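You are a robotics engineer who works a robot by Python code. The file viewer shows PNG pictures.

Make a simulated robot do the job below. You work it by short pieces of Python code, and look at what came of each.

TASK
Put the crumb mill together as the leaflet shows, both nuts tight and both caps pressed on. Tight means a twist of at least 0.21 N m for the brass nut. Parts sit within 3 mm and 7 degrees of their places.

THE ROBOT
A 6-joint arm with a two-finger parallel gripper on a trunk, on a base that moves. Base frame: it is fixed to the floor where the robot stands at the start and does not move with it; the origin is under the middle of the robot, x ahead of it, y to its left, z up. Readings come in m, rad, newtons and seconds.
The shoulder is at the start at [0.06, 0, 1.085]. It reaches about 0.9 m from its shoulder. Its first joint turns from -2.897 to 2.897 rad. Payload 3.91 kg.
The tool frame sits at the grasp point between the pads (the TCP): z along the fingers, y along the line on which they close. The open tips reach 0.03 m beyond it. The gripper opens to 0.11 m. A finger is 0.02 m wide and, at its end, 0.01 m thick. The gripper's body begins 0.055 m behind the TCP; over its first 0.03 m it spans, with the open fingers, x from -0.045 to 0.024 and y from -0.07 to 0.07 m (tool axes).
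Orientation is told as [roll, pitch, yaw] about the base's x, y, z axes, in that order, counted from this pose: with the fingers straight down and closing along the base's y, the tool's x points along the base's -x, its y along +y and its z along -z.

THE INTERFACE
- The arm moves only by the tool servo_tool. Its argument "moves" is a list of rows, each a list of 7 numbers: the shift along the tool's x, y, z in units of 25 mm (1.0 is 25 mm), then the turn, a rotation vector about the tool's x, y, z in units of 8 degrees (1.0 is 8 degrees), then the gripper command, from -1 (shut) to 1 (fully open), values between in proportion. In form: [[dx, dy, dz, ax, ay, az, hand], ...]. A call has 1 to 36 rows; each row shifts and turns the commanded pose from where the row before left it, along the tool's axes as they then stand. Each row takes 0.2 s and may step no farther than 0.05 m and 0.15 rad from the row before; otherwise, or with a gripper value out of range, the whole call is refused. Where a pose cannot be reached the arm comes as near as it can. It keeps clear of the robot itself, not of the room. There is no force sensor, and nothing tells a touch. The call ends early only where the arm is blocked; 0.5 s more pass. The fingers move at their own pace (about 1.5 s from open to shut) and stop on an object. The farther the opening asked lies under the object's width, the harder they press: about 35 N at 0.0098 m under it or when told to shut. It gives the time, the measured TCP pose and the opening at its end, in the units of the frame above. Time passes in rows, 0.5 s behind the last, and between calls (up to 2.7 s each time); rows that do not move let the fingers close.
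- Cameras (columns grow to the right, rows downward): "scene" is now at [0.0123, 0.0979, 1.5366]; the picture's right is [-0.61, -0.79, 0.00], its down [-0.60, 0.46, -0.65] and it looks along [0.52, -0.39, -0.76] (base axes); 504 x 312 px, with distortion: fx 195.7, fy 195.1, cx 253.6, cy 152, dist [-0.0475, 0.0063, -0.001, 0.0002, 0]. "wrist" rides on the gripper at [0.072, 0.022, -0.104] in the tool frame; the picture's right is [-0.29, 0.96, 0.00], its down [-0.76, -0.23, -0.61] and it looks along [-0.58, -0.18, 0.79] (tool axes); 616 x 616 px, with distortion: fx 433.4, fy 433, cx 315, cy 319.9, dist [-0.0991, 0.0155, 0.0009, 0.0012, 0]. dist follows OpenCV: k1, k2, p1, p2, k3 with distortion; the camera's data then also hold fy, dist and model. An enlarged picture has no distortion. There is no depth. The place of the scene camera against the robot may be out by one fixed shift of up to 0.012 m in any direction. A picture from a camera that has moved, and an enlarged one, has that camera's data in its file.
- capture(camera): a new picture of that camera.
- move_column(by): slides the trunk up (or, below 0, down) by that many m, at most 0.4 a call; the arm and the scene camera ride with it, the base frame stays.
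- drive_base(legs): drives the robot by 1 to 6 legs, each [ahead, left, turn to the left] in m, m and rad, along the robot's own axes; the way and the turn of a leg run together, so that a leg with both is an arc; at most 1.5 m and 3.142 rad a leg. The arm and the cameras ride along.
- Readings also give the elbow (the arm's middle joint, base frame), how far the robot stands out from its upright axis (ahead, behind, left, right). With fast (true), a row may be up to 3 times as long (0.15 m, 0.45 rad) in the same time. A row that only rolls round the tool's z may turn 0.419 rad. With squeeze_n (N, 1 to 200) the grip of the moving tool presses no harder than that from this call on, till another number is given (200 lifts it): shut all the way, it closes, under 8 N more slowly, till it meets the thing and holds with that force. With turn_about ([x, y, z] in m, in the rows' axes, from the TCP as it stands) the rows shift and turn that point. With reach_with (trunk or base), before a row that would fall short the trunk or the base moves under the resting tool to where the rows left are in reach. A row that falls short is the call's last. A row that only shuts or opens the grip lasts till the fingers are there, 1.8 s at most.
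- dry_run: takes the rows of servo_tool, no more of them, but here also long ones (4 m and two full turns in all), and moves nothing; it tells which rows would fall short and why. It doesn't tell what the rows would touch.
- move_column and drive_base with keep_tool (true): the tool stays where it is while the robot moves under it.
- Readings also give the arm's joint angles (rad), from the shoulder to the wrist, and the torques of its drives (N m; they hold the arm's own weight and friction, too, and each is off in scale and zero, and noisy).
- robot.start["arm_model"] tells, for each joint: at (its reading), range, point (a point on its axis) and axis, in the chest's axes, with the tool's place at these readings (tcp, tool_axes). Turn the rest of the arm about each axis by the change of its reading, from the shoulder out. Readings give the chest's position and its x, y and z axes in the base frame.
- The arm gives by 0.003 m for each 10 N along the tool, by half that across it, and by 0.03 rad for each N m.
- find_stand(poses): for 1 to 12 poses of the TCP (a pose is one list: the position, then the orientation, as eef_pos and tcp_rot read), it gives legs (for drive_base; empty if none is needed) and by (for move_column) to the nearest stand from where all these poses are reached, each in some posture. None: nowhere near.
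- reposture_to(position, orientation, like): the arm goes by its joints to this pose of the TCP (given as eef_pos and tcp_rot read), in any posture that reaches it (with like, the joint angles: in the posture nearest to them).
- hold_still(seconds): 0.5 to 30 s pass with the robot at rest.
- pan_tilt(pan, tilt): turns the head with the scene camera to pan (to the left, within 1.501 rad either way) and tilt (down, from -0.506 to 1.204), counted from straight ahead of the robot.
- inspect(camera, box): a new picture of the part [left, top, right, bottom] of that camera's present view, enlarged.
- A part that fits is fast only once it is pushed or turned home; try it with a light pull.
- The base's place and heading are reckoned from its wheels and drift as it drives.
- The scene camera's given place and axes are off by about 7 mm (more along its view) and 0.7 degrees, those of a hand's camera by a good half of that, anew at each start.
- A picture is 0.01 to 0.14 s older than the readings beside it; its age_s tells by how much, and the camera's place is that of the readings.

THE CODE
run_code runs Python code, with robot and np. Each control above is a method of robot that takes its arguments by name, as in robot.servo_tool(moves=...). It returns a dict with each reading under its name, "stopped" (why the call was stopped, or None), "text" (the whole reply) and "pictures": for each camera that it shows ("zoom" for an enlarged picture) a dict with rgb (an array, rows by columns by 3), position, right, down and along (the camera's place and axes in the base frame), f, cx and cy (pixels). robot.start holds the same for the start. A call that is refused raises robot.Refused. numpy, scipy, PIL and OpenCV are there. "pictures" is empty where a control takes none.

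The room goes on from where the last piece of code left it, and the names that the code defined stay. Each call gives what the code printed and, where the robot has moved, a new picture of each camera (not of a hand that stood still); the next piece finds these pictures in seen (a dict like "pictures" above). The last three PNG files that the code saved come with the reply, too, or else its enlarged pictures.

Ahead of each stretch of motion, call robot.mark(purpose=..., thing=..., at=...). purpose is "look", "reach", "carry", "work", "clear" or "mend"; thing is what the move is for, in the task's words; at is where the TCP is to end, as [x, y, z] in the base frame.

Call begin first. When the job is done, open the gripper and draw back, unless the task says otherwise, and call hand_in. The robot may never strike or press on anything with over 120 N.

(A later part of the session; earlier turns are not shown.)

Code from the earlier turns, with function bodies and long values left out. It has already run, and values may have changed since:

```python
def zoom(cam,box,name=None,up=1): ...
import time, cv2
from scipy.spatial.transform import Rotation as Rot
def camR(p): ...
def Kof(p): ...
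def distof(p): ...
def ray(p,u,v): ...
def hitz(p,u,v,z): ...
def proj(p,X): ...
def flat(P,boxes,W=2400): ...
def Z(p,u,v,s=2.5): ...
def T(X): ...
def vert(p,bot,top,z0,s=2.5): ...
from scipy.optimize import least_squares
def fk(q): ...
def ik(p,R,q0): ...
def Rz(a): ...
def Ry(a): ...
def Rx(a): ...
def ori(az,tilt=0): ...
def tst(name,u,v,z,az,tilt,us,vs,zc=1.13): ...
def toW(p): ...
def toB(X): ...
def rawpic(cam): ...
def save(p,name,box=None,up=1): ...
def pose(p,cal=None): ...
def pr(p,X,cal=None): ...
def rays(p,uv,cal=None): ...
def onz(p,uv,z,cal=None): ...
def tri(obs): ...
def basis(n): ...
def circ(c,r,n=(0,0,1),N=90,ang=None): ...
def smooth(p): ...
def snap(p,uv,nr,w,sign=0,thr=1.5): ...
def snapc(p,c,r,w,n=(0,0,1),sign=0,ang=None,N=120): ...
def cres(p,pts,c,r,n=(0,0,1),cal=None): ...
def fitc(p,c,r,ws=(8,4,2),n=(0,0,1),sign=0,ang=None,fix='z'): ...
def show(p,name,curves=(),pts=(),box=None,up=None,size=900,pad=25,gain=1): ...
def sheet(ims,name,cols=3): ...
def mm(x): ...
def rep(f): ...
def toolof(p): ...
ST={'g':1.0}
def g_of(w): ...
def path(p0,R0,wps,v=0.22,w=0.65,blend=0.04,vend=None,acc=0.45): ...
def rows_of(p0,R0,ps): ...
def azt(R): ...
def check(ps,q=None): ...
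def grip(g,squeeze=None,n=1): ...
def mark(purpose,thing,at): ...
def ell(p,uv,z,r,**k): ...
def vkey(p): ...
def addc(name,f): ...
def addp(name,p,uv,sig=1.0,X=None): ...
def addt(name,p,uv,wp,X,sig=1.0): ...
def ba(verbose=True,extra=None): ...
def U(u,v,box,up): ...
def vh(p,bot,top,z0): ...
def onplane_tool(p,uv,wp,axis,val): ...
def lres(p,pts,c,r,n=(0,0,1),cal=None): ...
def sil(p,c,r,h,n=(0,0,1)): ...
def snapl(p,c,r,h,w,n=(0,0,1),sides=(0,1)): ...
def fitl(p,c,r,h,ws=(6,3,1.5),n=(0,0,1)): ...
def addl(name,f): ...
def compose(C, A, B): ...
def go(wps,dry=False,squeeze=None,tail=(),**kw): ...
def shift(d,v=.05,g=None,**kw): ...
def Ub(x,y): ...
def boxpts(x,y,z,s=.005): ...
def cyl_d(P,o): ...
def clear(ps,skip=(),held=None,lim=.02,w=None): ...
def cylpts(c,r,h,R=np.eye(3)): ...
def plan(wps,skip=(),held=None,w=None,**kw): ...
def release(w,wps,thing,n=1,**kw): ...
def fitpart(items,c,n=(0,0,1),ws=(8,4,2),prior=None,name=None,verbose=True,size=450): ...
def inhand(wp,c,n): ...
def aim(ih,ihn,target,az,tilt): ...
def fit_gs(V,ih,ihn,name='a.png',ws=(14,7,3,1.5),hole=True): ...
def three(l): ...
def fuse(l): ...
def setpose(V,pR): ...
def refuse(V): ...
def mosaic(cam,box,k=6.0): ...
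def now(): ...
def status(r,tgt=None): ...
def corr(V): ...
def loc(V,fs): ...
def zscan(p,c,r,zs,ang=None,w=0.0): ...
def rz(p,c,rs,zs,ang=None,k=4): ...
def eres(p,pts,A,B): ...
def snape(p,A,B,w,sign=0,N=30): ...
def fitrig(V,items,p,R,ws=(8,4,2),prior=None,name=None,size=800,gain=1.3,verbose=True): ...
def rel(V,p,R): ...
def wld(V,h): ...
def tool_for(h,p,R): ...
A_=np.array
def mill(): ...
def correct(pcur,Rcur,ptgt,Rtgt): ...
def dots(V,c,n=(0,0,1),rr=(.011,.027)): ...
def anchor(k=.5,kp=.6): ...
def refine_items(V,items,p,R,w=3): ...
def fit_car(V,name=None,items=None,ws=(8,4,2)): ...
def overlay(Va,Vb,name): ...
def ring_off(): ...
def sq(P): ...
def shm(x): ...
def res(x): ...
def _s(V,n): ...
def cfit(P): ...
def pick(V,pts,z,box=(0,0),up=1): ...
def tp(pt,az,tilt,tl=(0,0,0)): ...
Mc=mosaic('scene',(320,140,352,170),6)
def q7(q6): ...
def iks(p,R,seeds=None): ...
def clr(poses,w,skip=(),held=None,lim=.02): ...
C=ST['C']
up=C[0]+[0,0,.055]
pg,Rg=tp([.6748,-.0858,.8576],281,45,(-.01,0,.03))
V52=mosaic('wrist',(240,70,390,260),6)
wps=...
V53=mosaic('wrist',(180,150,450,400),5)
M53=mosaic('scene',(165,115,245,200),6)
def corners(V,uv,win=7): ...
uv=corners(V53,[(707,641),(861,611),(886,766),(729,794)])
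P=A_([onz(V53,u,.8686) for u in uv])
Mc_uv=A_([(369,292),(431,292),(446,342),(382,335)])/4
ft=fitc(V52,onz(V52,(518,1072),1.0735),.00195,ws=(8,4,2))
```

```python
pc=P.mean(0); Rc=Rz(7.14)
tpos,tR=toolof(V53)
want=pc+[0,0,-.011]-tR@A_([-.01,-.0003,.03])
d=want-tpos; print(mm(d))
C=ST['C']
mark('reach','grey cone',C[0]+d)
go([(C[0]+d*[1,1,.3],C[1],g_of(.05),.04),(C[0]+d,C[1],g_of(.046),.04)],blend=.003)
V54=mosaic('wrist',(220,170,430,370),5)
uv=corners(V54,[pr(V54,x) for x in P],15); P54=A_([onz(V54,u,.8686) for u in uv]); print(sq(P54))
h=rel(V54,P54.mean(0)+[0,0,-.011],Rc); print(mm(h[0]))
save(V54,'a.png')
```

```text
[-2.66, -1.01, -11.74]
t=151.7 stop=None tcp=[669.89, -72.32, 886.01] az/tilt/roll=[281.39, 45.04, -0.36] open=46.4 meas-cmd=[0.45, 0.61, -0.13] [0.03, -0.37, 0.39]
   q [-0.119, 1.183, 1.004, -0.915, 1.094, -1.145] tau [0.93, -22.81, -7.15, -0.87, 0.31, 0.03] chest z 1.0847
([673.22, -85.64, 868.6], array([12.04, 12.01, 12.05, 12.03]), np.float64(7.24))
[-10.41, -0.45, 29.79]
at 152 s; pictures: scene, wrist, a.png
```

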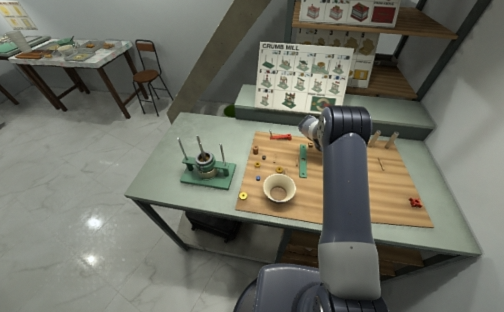

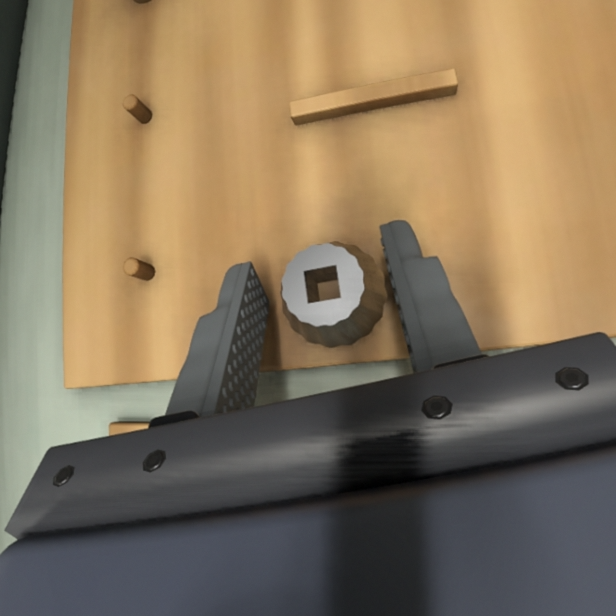

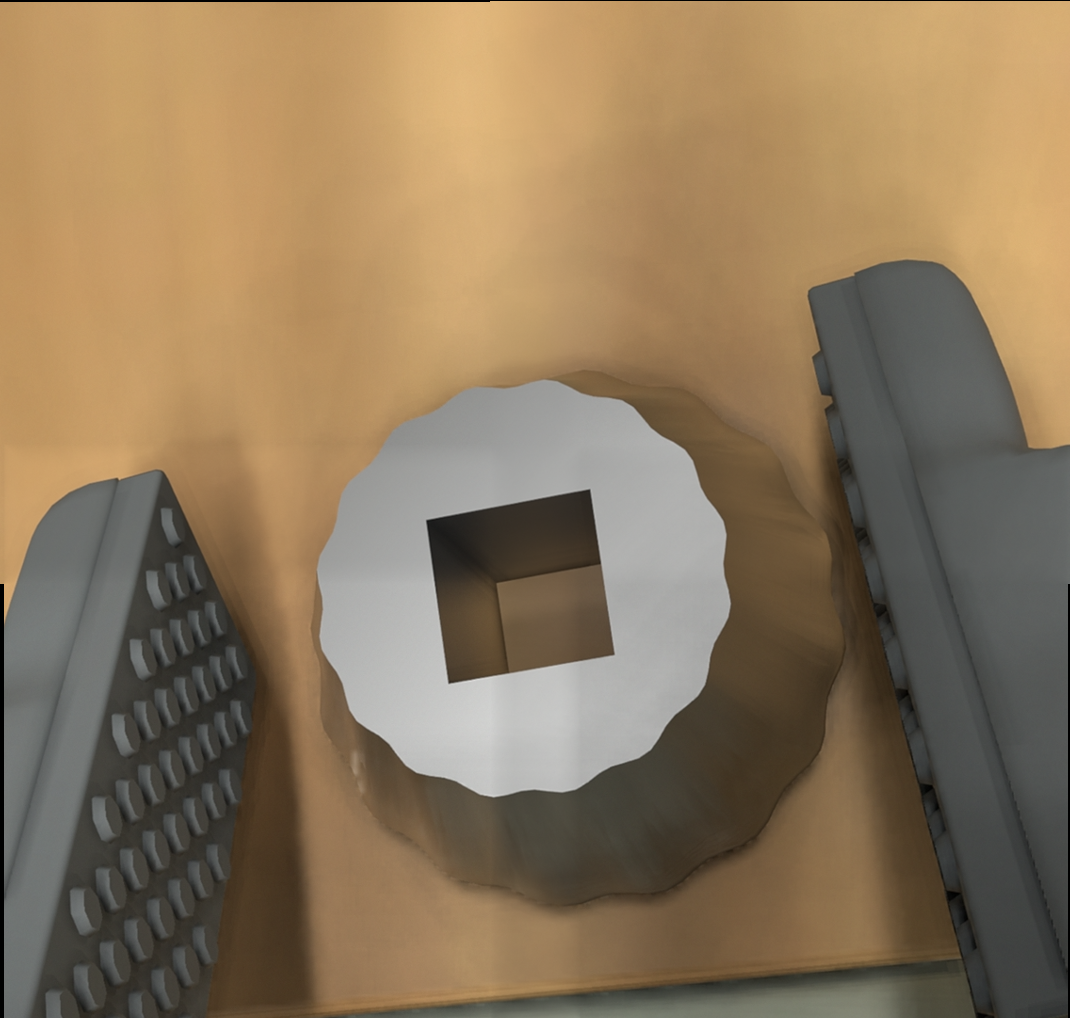

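```python
grip(g_of(.029),squeeze=16)
V55=mosaic('wrist',(220,170,430,370),5)
overlay(V54,V55,'a.png')
```

```text
t=153.0 stop=None tcp=[670.45, -72.14, 886.77] az/tilt/roll=[280.91, 44.85, -0.09] open=36.1 meas-cmd=[1.01, 0.79, 0.63] [0.16, -0.06, -0.09]
   q [-0.119, 1.187, 0.993, -0.906, 1.105, -1.152] tau [0.78, -21.48, -6.88, -0.41, -0.1, 0.03] chest z 1.0848
at 153 s; pictures: scene, wrist, a.png
```

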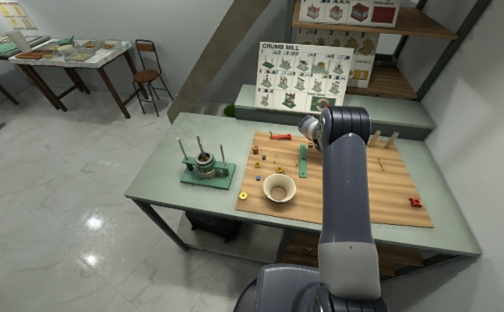

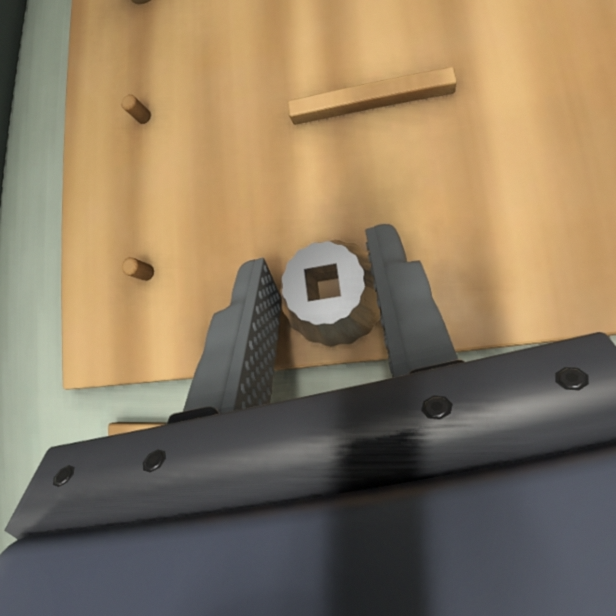

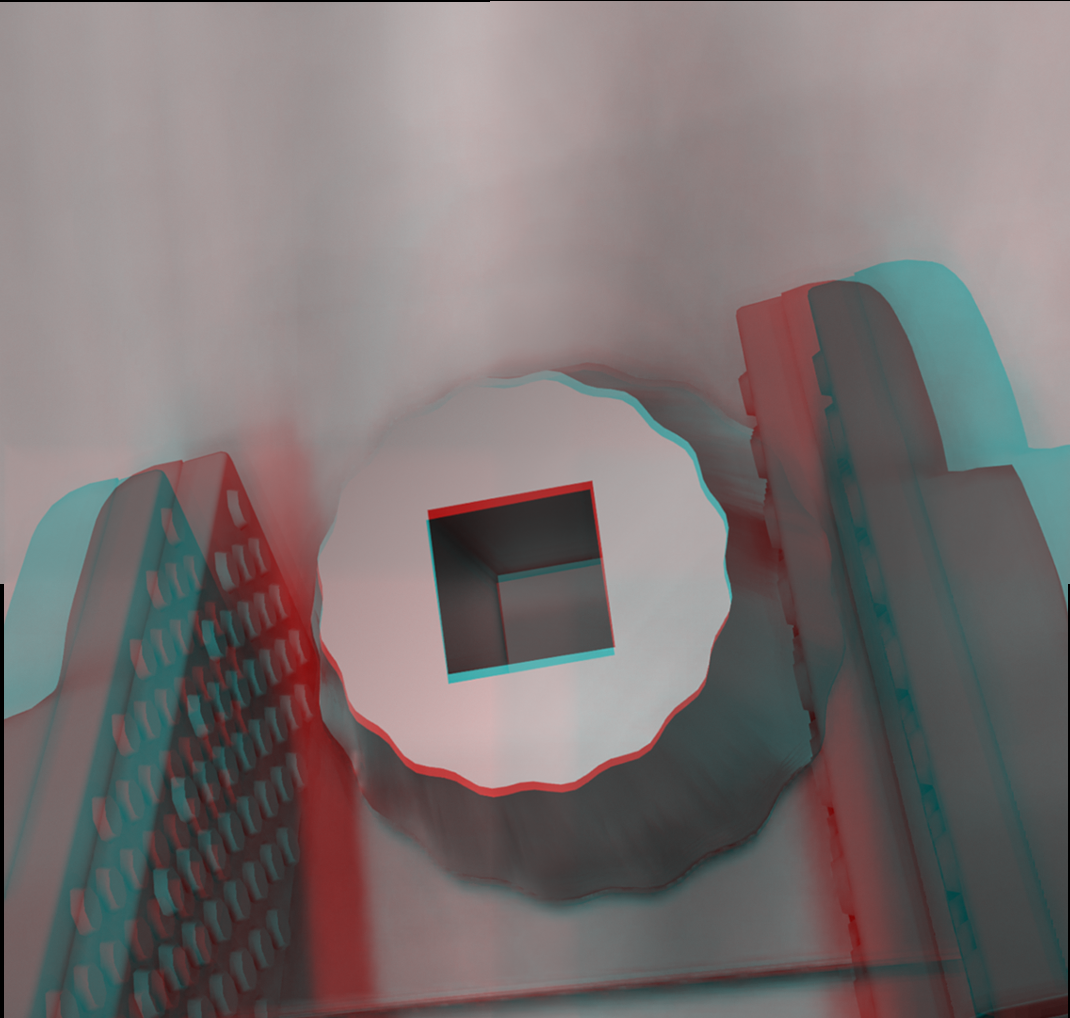

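```python
a=.00603; hc=.0238
def sqe(a,z,sides=(0,1,2,3),m=.8,rng=None):
    out=[]
    for k in sides:
        R=Rz(90*k); lo,hi=(rng or {}).get(k,(-m,m)); out.append(('e',R@A_([a,lo*a,z]),R@A_([a,hi*a,z]),0))
    return out
CONE=sqe(a,0)+sqe(a,-hc,(0,3),rng={0:(-.85,.1),3:(-.3,.85)})
p,R=fitrig(V55,CONE,P54.mean(0),Rz(7.2),ws=(12,6,3),name='a.png')[:2]
H=rel(V55,p,R); print(mm(H[0]))
C=ST['C']
tgt=tool_for(H,[.4752,.4551,1.074+hc+.008],Rz(.4+90)); print(mm(tgt[0]),azt(tgt[1]))
mark('carry','grey cone',tgt[0])
go([(C[0]+[0,0,.025],C[1],None,.06)])
V56=mosaic('wrist',(220,170,430,370),5)
overlay(V55,V56,'b.png')
p,R=fitrig(V56,CONE,*wld(V56,H),ws=(12,6,3),name='c.png')[:2]; print(mm(rel(V56,p,R)[0]))
```

```text
rig [673.46, -86.06, 869.46] yaw 6.10 lean [ 0.23 -0.48] [(30, 1.0, -0.1), (30, 1.0, 0.0), (30, 1.0, -0.1), (30, 1.0, 0.0), (30, 1.0, 0.0), (30, 1.0, -0.0)]
[-2.11, -0.29, 22.32]
[460.89, 453.43, 1122.98] (np.float64(5.21), np.float64(45.37), np.float64(-0.23))
t=154.2 stop=None tcp=[670.31, -71.8, 910.58] az/tilt/roll=[280.96, 45.08, 0.02] open=31.0 meas-cmd=[0.86, 1.12, -0.56] [-0.08, 0.0, -0.04]
   q [-0.12, 1.143, 1.002, -0.895, 1.131, -1.183] tau [0.69, -23.09, -8.38, -1.11, 0.49, 0.06] chest z 1.0847
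rig [672.55, -85.76, 895.11] yaw 1.58 lean [-2.82 -2.6 ] [(8, 0.5, 0.0), (8, 0.62, 0.1), (8, 0.62, 0.2), (27, 0.85, -0.0)]
[-0.97, 0.45, 20.93]
at 154 s; pictures: scene, wrist, a.png, b.png, c.png
```

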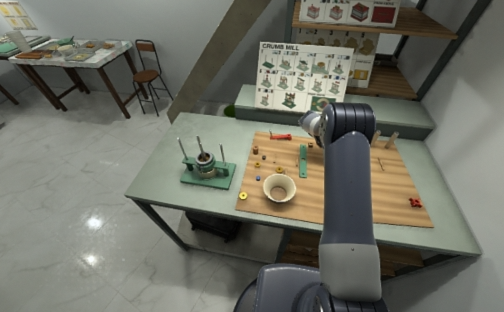

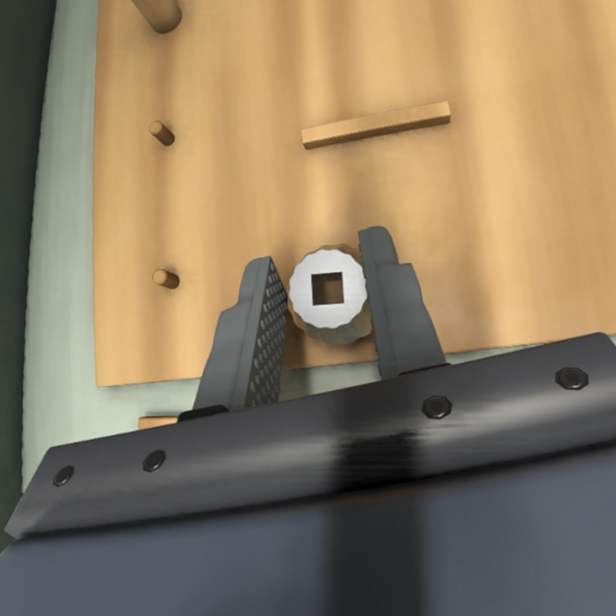

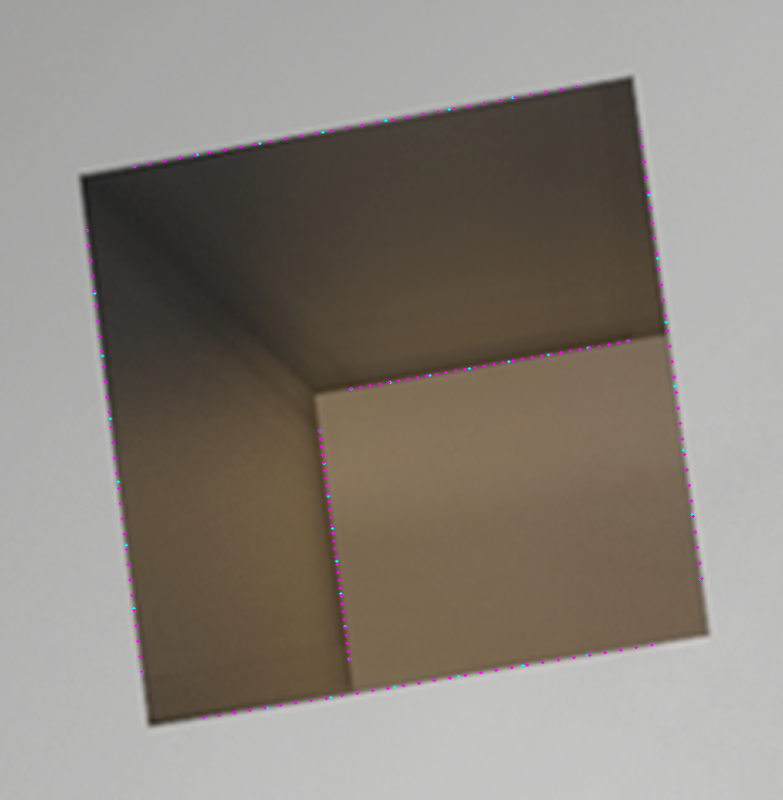

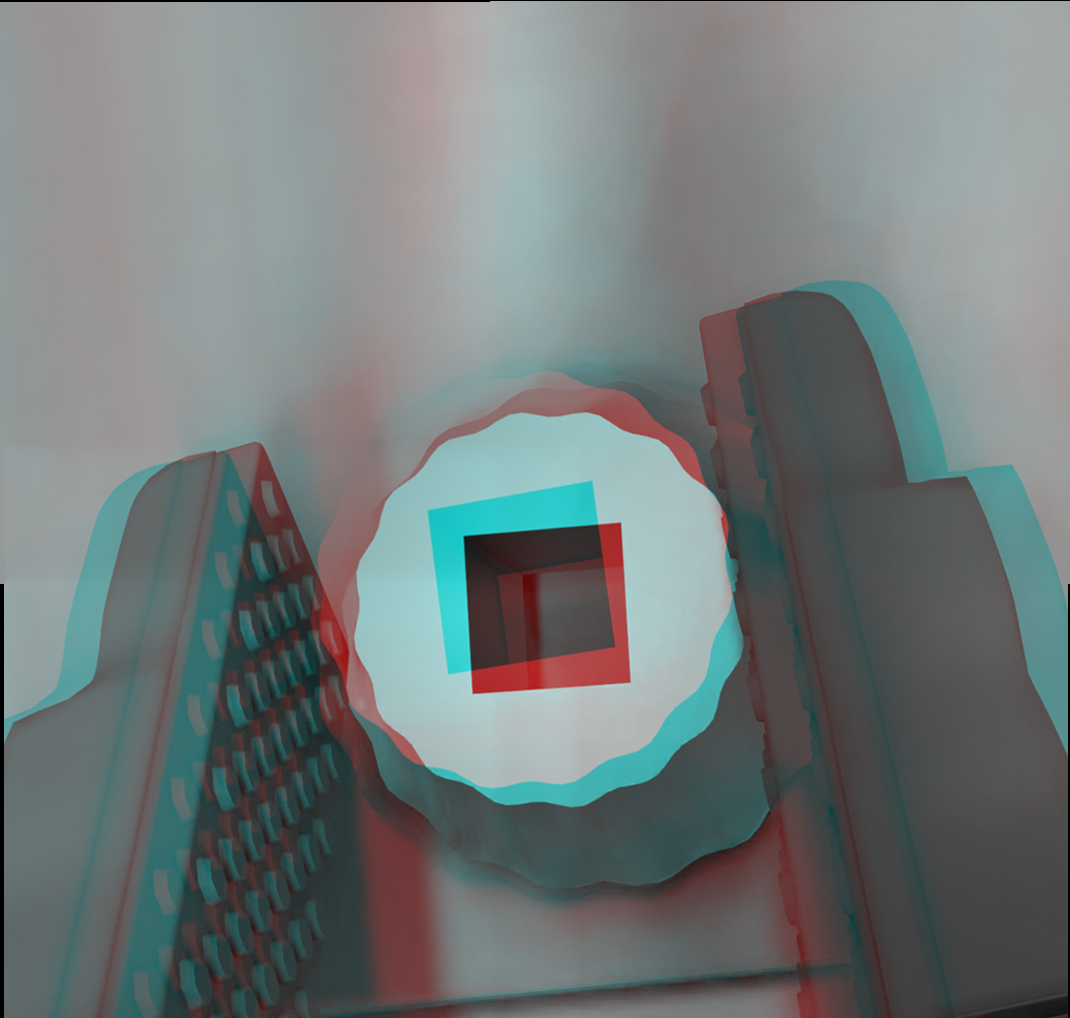

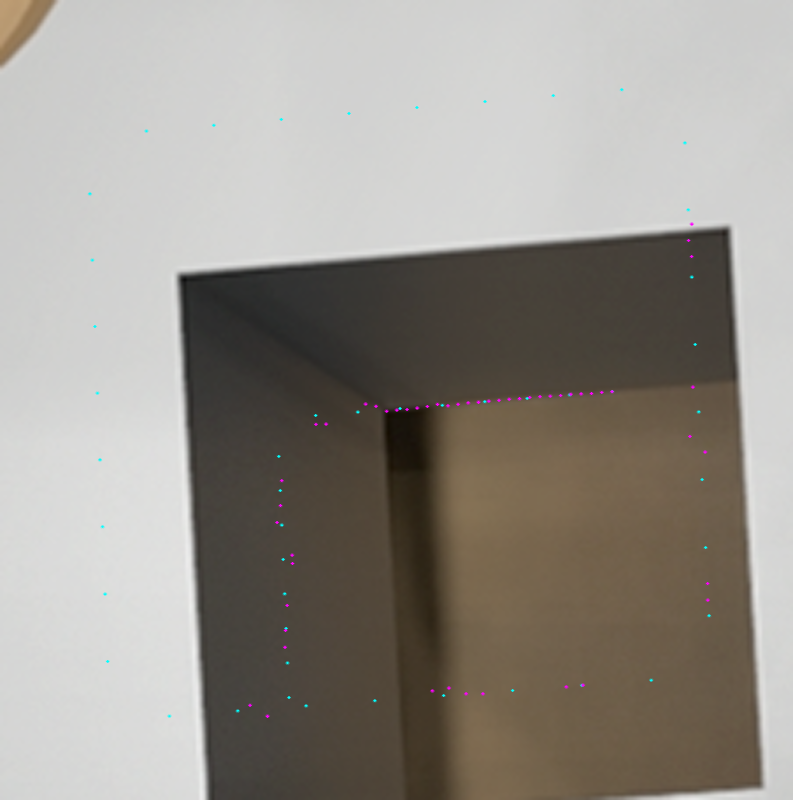

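```python
def fitpts(V,X,uv,p,R,prior=None):
    X=A_(X); uv=A_(uv,float)
    def res(x):
        Rn=Rot.from_rotvec(x[3:]).as_matrix()@R; e=(pr(V,p+x[:3]+X@Rn.T)-uv).ravel()
        return e if prior is None else np.r_[e,x/A_(prior)*.5]
    s=least_squares(res,np.zeros(6),x_scale=1e-3); Rn=Rot.from_rotvec(s.x[3:]).as_matrix()@R
    print('pts',mm(p+s.x[:3]),'yaw %.2f'%np.degrees(np.arctan2(Rn[1,0],Rn[0,0])),'lean',np.degrees(Rn[:2,2]).round(2),'rms %.2f'%np.sqrt((s.fun[:uv.size]**2).mean())); return p+s.x[:3],Rn
XC=[(a,-a,0),(-a,-a,0),(-a,a,0),(a,a,0),(a,-a,-hc)]
p,R=fitpts(V56,XC,[(464,536),(621,522),(630,683),(472,694),(523,575)],*wld(V56,H))
p,R=fitrig(V56,CONE,p,R,ws=(4,2),name='c.png')[:2]; H56=rel(V56,p,R); print(mm(H56[0]))
V57=mosaic('wrist',(220,170,430,370),5)
overlay(V56,V57,'b.png'); save(V57,'a.png')
```

```text
pts [673.26, -85.31, 883.48] yaw 1.05 lean [-0.19  3.94] rms 0.15
rig [673.35, -85.43, 883.02] yaw 1.14 lean [-0.4   4.05] [(30, 1.0, -0.1), (30, 1.0, 0.0), (30, 1.0, -0.1), (30, 1.0, 0.1), (30, 1.0, 0.0), (30, 1.0, -0.0)]
[-9.66, -0.41, 29.34]
at 154 s; pictures: c.png, b.png, a.png
```

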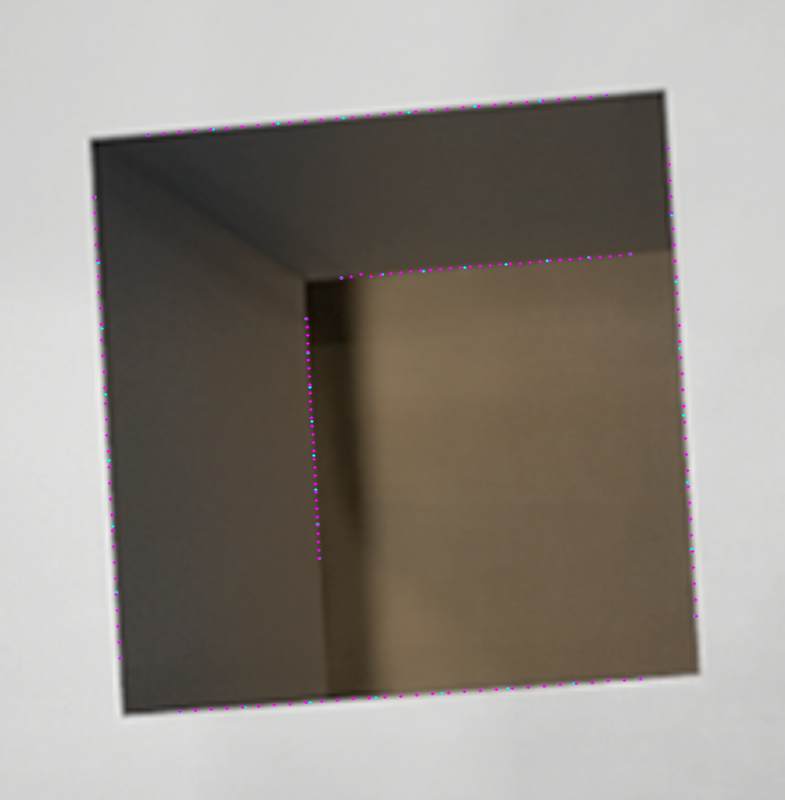

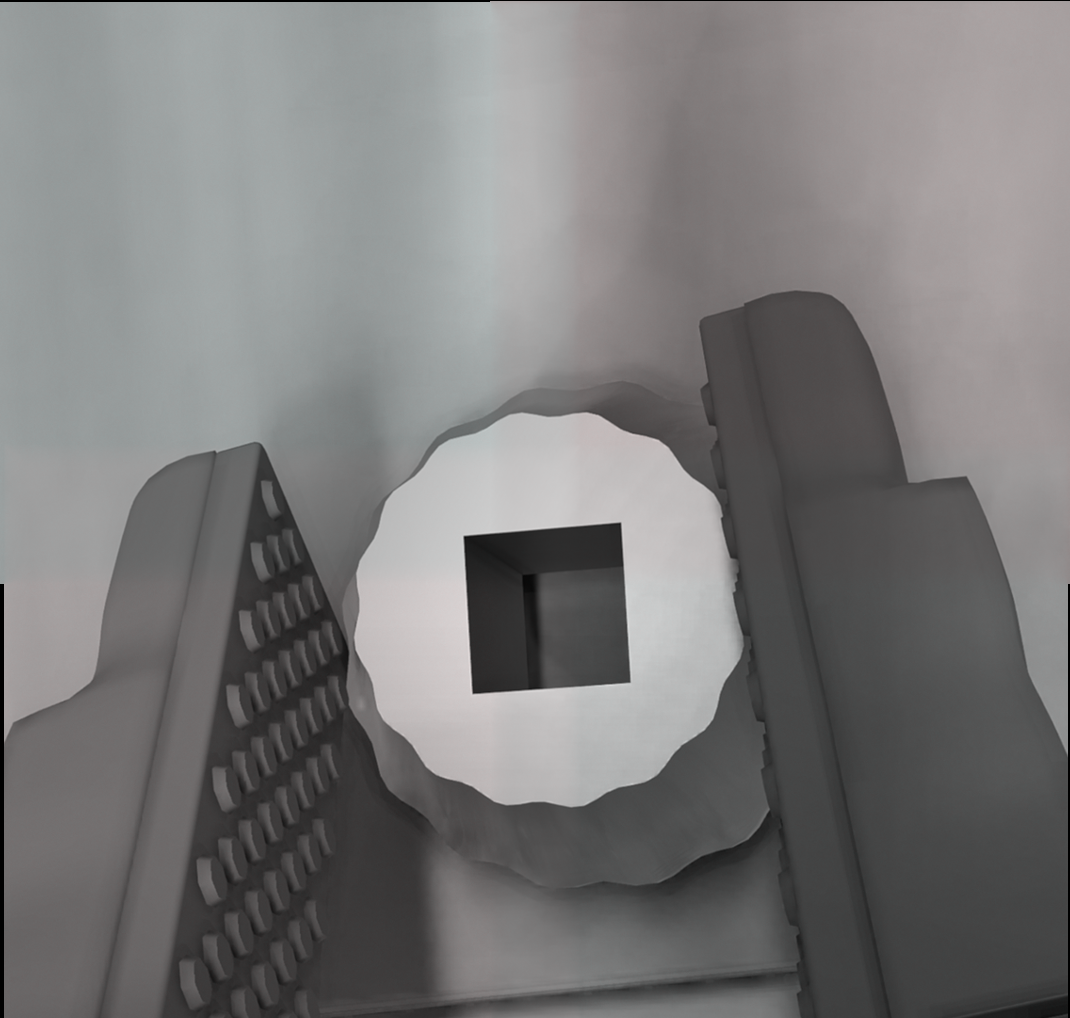

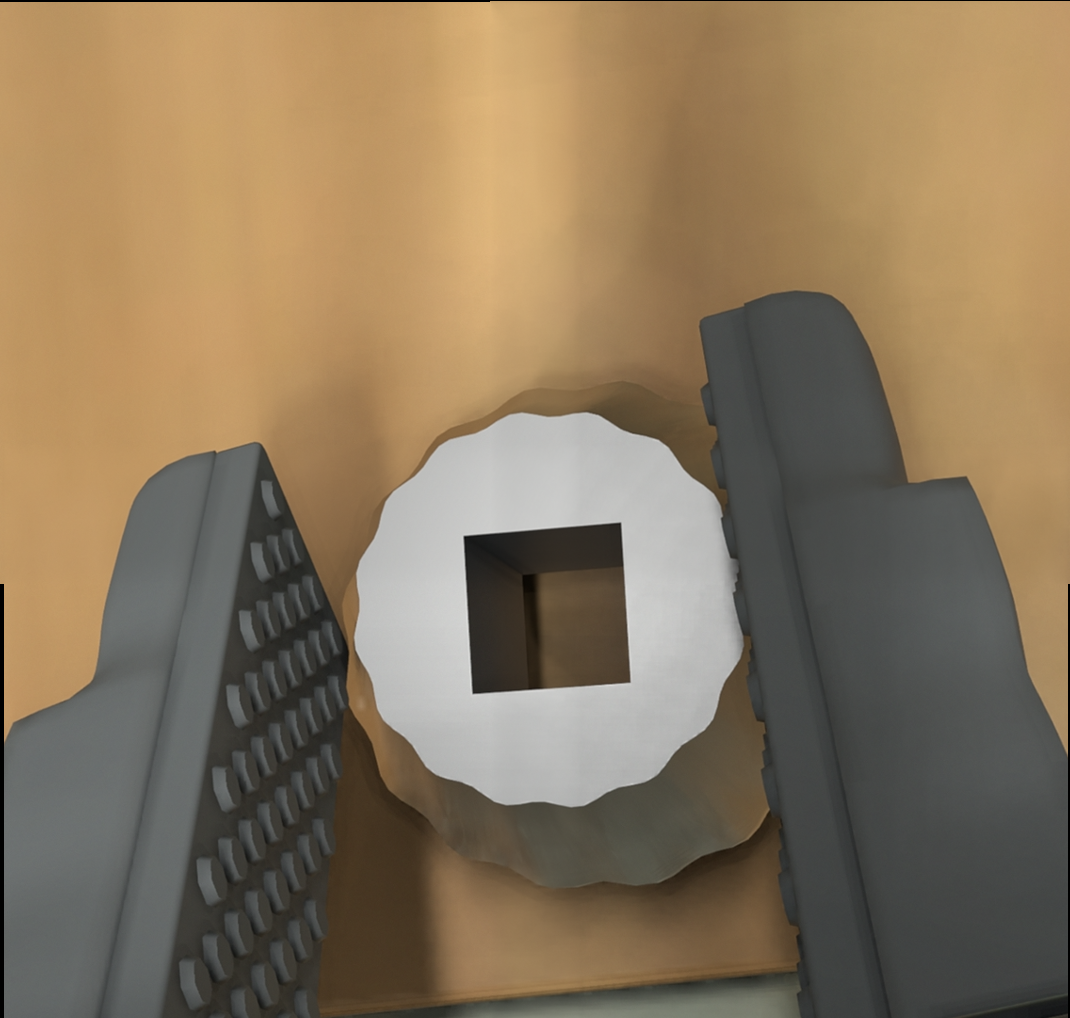

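```python
C=ST['C']
mark('mend','grey cone',C[0]+[0,0,-.027])
go([(C[0]+[0,0,-.014],C[1],None,.04)])
Vx=mosaic('wrist',(220,170,430,370),5)
g=g_of(.046)
C=ST['C']; p0,R0=C
ps=path(p0,R0,[(C[0]+[0,0,-.0125],C[1],g,.04)]) if False else None
ST['g']=g
rows=[[0,0,0,0,0,0,g]]+rows_of(p0,R0,path(p0,R0,[(C[0]+[0,0,-.0125],C[1],g,.04)]))
r=robot.servo_tool(moves=rows); ST['C']=(C[0]+[0,0,-.0125],C[1]); status(r)
V58=mosaic('wrist',(220,170,430,370),5); save(V58,'a.png'); save(Vx,'b.png')
```

```text
t=155.4 stop=None tcp=[669.95, -71.93, 896.62] az/tilt/roll=[280.93, 45.09, -0.01] open=31.0 meas-cmd=[0.5, 0.99, -0.52] [-0.09, -0.03, -0.07]
   q [-0.12, 1.168, 0.998, -0.904, 1.117, -1.164] tau [0.63, -22.59, -8.19, -0.98, 0.54, -0.04] chest z 1.0847
t=156.6 stop=None tcp=[669.86, -71.83, 884.18] az/tilt/roll=[280.9, 45.12, 0.12] open=45.8 meas-cmd=[0.42, 1.09, -0.46] [-0.14, 0.09, -0.1]
   q [-0.12, 1.194, 0.988, -0.909, 1.11, -1.15] tau [0.91, -22.22, -8.06, -0.8, 0.36, -0.01] chest z 1.0847
at 157 s; pictures: scene, wrist, a.png, b.png
```

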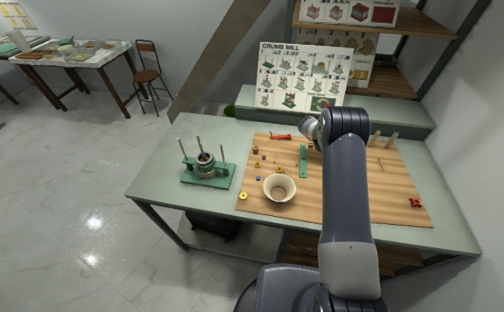

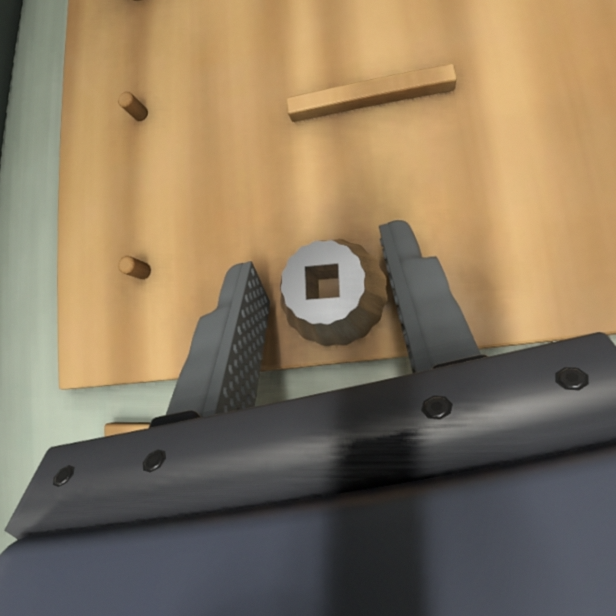

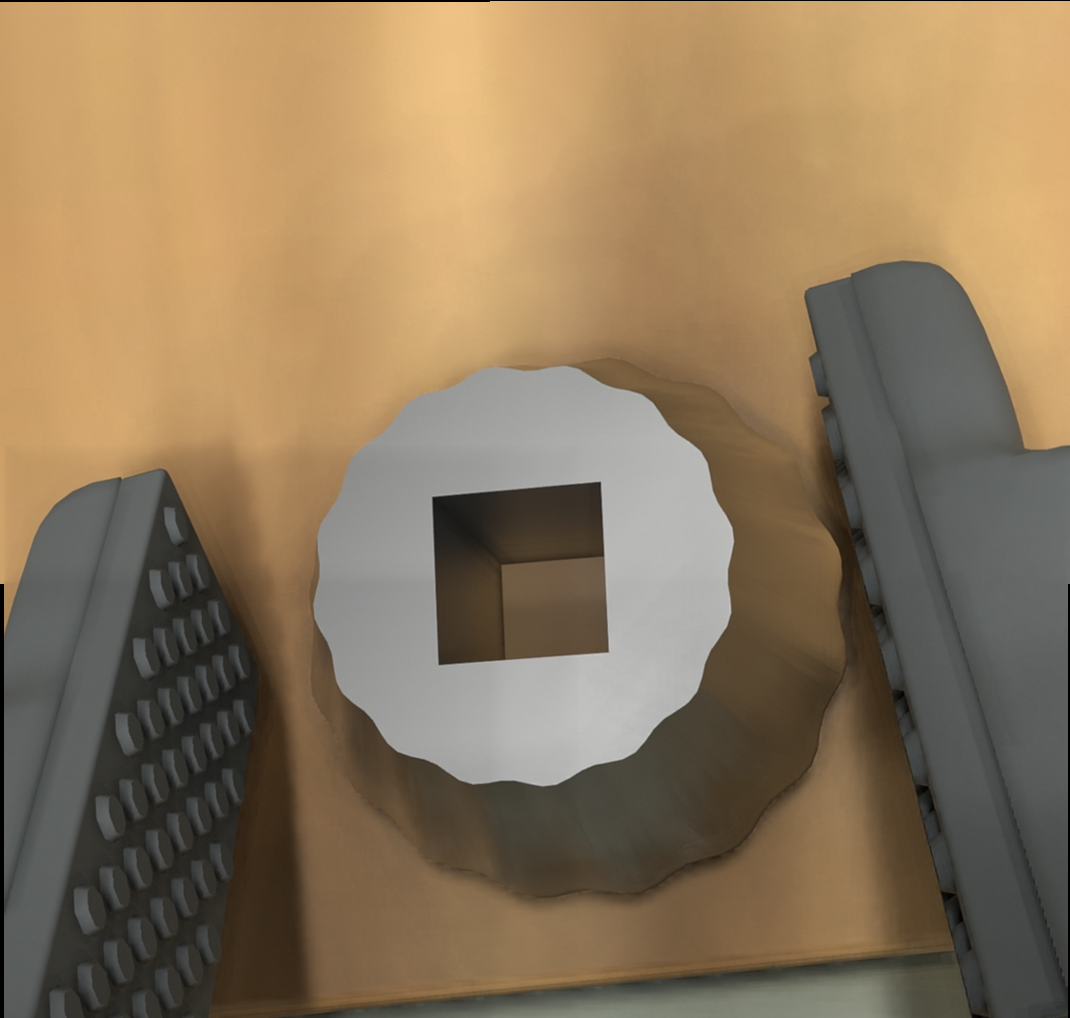

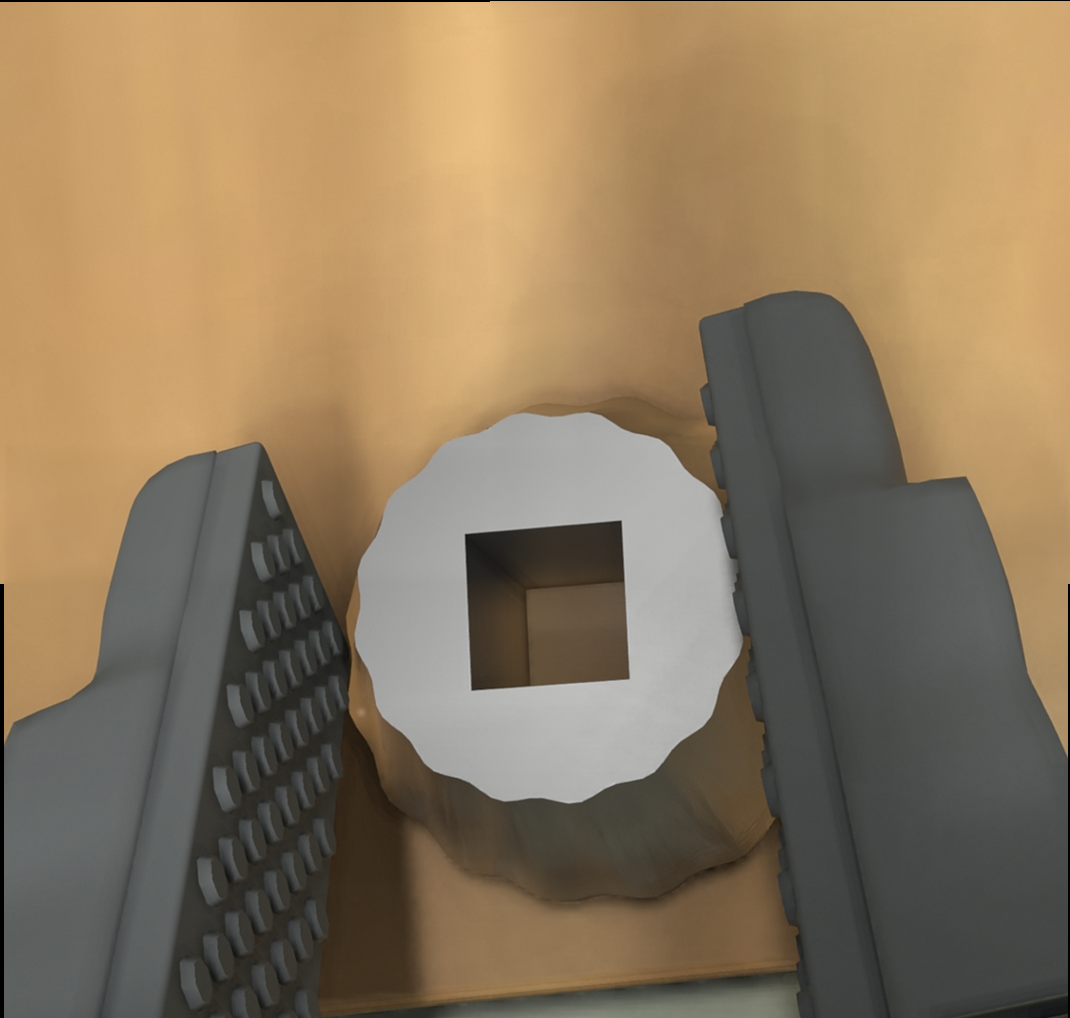

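```python
p,R=fitpts(V58,XC,[(432,497),(601,482),(609,652),(439,665),(501,564)],A_([.6734,-.0858,.8686]),Rz(1.5))
p58,R58=fitrig(V58,CONE,p,R,ws=(4,2))[:2]; H58=rel(V58,p58,R58); print(mm(H58[0]))
grip(g_of(.0335),squeeze=7)
V59=mosaic('wrist',(220,170,430,370),5)
C=ST['C']
go([(C[0]+[0,0,.008],C[1],None,.025)])
V60=mosaic('wrist',(220,170,430,370),5)
overlay(V58,V59,'a.png');overlay(V59,V60,'b.png')
```

```text
pts [672.45, -85.7, 868.89] yaw 1.10 lean [ 0.05 -0.01] rms 0.25
rig [672.49, -85.73, 868.9] yaw 1.04 lean [ 0.14 -0.19] [(30, 1.0, -0.1), (30, 1.0, 0.1), (30, 1.0, -0.1), (30, 1.0, 0.1), (30, 1.0, 0.0), (30, 1.0, -0.0)]
[-0.85, 0.02, 20.81]
t=157.8 stop=None tcp=[670.28, -71.82, 884.2] az/tilt/roll=[280.98, 44.84, -0.08] open=37.2 meas-cmd=[0.83, 1.1, -0.45] [0.18, -0.05, -0.02]
   q [-0.119, 1.189, 0.991, -0.906, 1.105, -1.152] tau [0.29, -22.72, -7.51, -0.79, 0.42, 0.0] chest z 1.0847
t=158.6 stop=None tcp=[670.46, -71.97, 892.34] az/tilt/roll=[281.0, 44.77, -0.12] open=36.4 meas-cmd=[1.01, 0.95, -0.3] [0.25, -0.07, -0.0]
   q [-0.119, 1.173, 0.997, -0.901, 1.11, -1.162] tau [0.86, -23.23, -7.67, -1.02, 0.61, -0.01] chest z 1.0847
at 159 s; pictures: scene, wrist, a.png, b.png
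```

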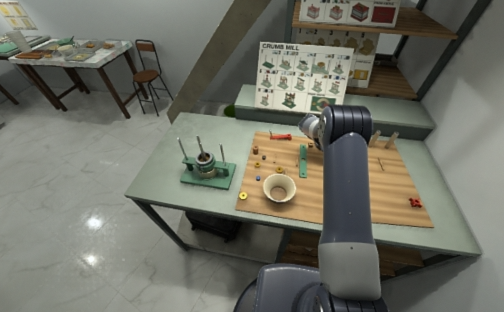

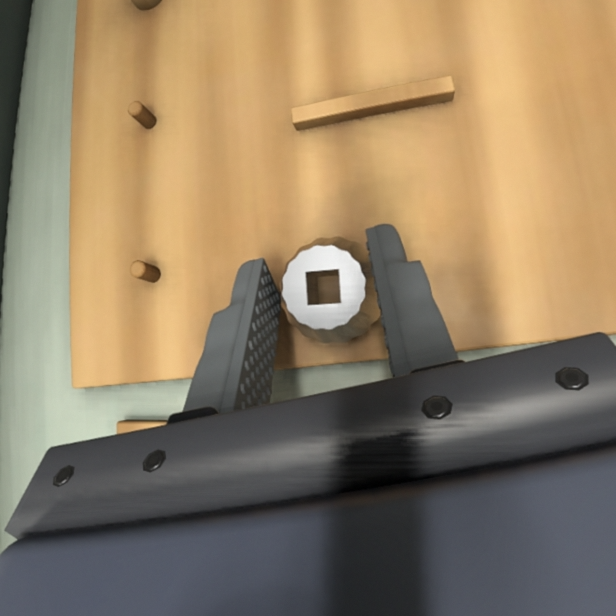

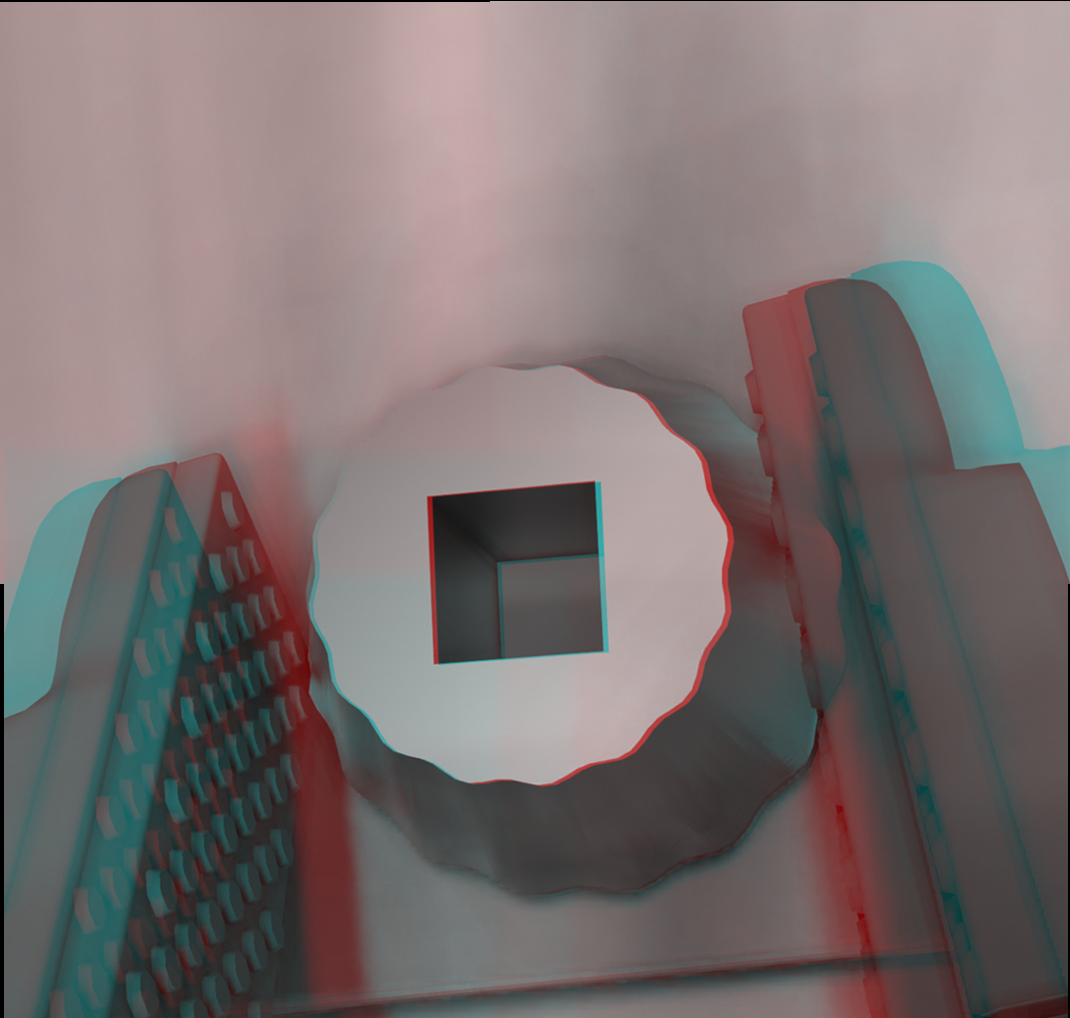

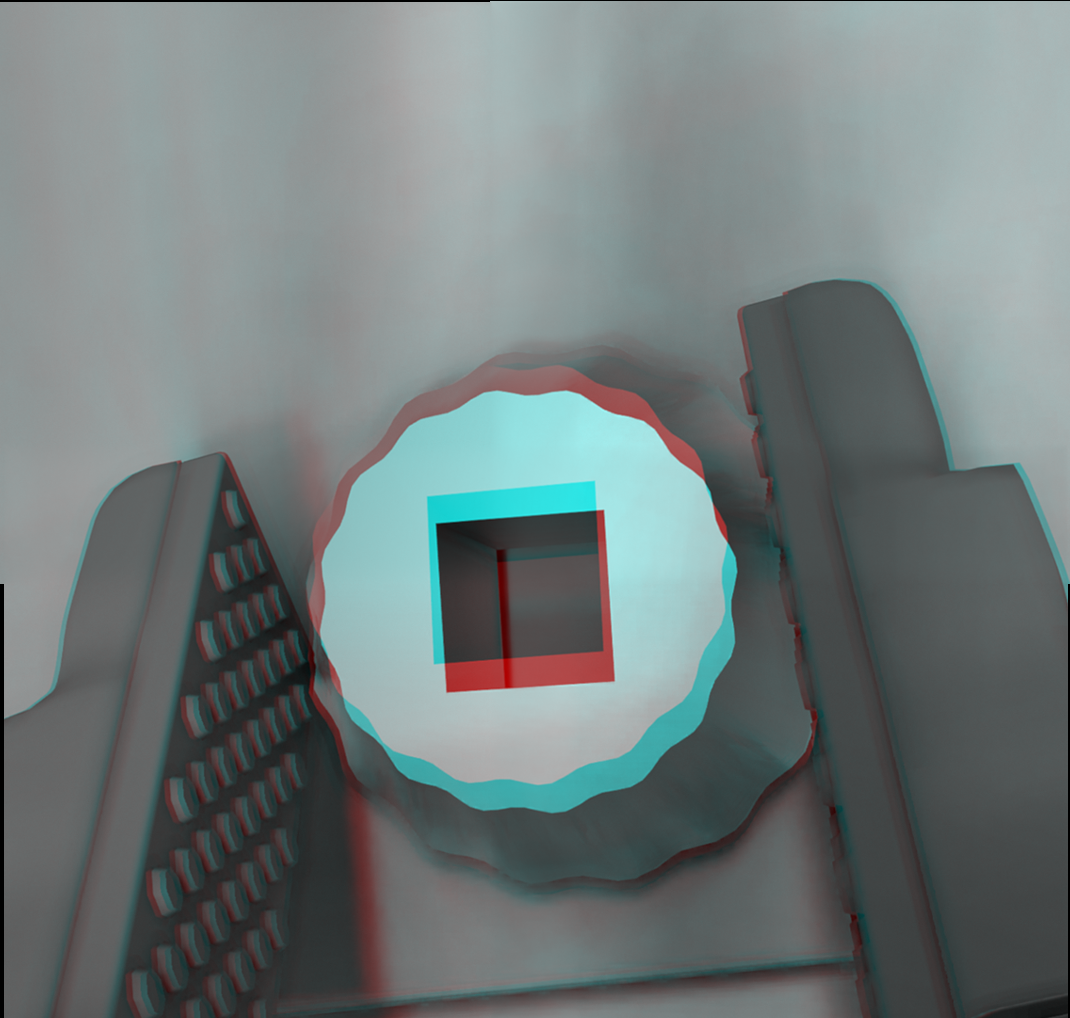

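```python
p,R=fitpts(V60,XC,[(436,523),(604,510),(615,681),(446,692),(497,549)],p58+[0,0,.007],Rz(1.5))
p60,R60=fitrig(V60,CONE,p,R,ws=(4,2))[:2]; H60=rel(V60,p60,R60); print(mm(H60[0]))
for V_,(p,R) in ((V56,wld(V56,H56)),(V58,(p58,R58)),(V60,(p60,R60))):
    t,tR=toolof(V_); print('corner in cone axes',mm(R.T@(t+tR@A_([-.01,0,.03])-p)), 'horizontal along az',mm(Rz(281).T@R@R.T@(t+tR@A_([-.01,0,.03])-(p+R@A_([0,0,-.0143])))))
save(V60,'a.png')
```

```text
pts [673.16, -84.09, 875.1] yaw 0.91 lean [-1.24  7.05] rms 0.31
rig [673.23, -84.14, 874.87] yaw 1.00 lean [-1.28  6.98] [(30, 1.0, -0.1), (30, 1.0, 0.1), (30, 1.0, -0.1), (30, 1.0, 0.1), (30, 1.0, 0.0), (30, 1.0, -0.0)]
[-3.45, -0.36, 21.19]
corner in cone axes [-0.37, -0.24, -0.72] horizontal along az [-0.79, -0.31, 13.56]
corner in cone axes [0.03, -0.1, -12.97] horizontal along az [0.11, 0.02, 1.33]
corner in cone axes [-0.28, -0.25, -10.98] horizontal along az [-0.22, -0.32, 3.32]
at 159 s; pictures: a.png
```

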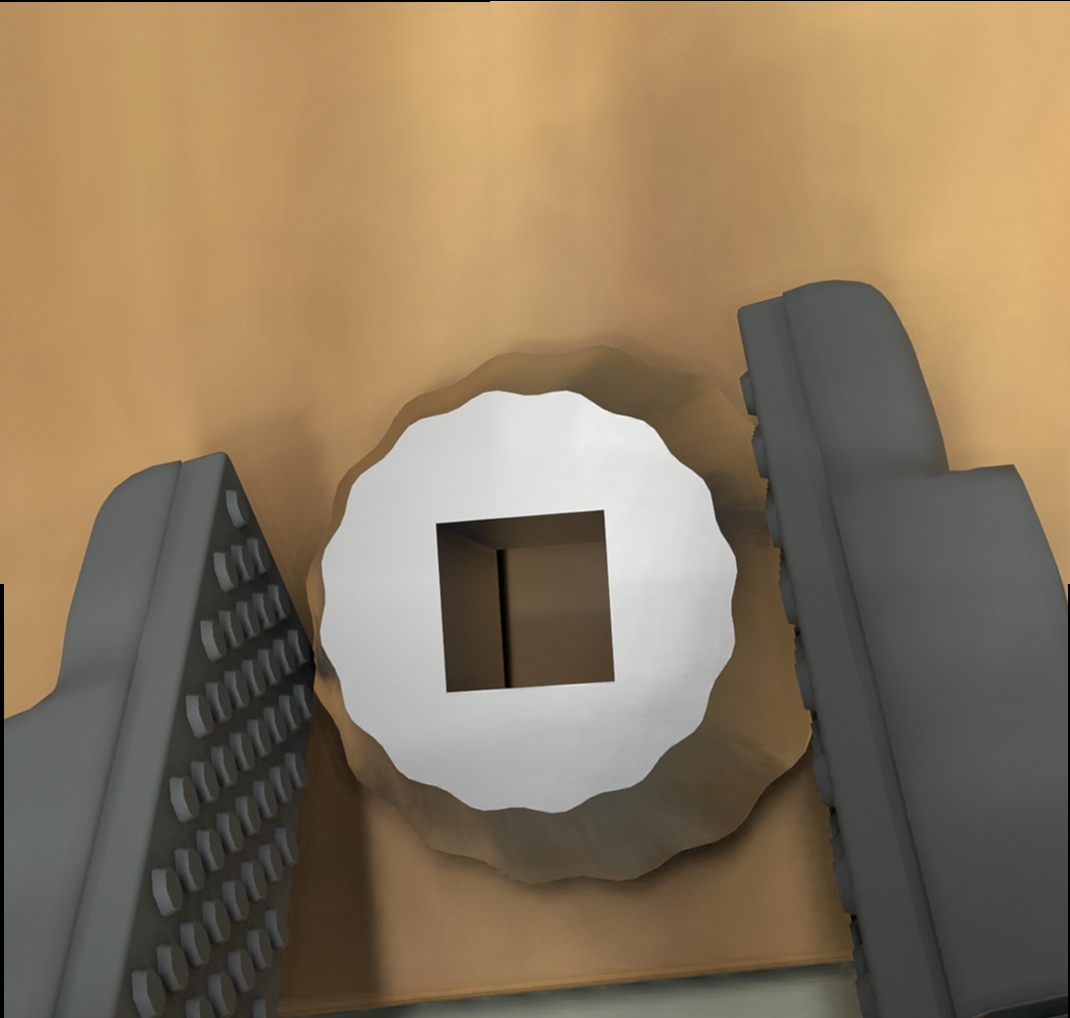

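```python
C=ST['C']; ST['g']=g_of(.029)
mark('carry','grey cone',tgt[0])
go([(C[0]+[-.002,.008,.02],C[1],None,.05)],acc=.25)
V61=mosaic('wrist',(220,170,430,370),5)
overlay(V60,V61,'b.png')
```

```text
t=159.9 stop=None tcp=[668.01, -63.84, 912.67] az/tilt/roll=[281.04, 44.83, -0.11] open=31.3 meas-cmd=[0.57, 1.09, 0.03] [0.19, -0.08, 0.04]
   q [-0.133, 1.134, 1.009, -0.888, 1.136, -1.176] tau [1.42, -21.44, -7.98, -0.84, 0.41, -0.05] chest z 1.0847
at 160 s; pictures: scene, wrist, b.png
```

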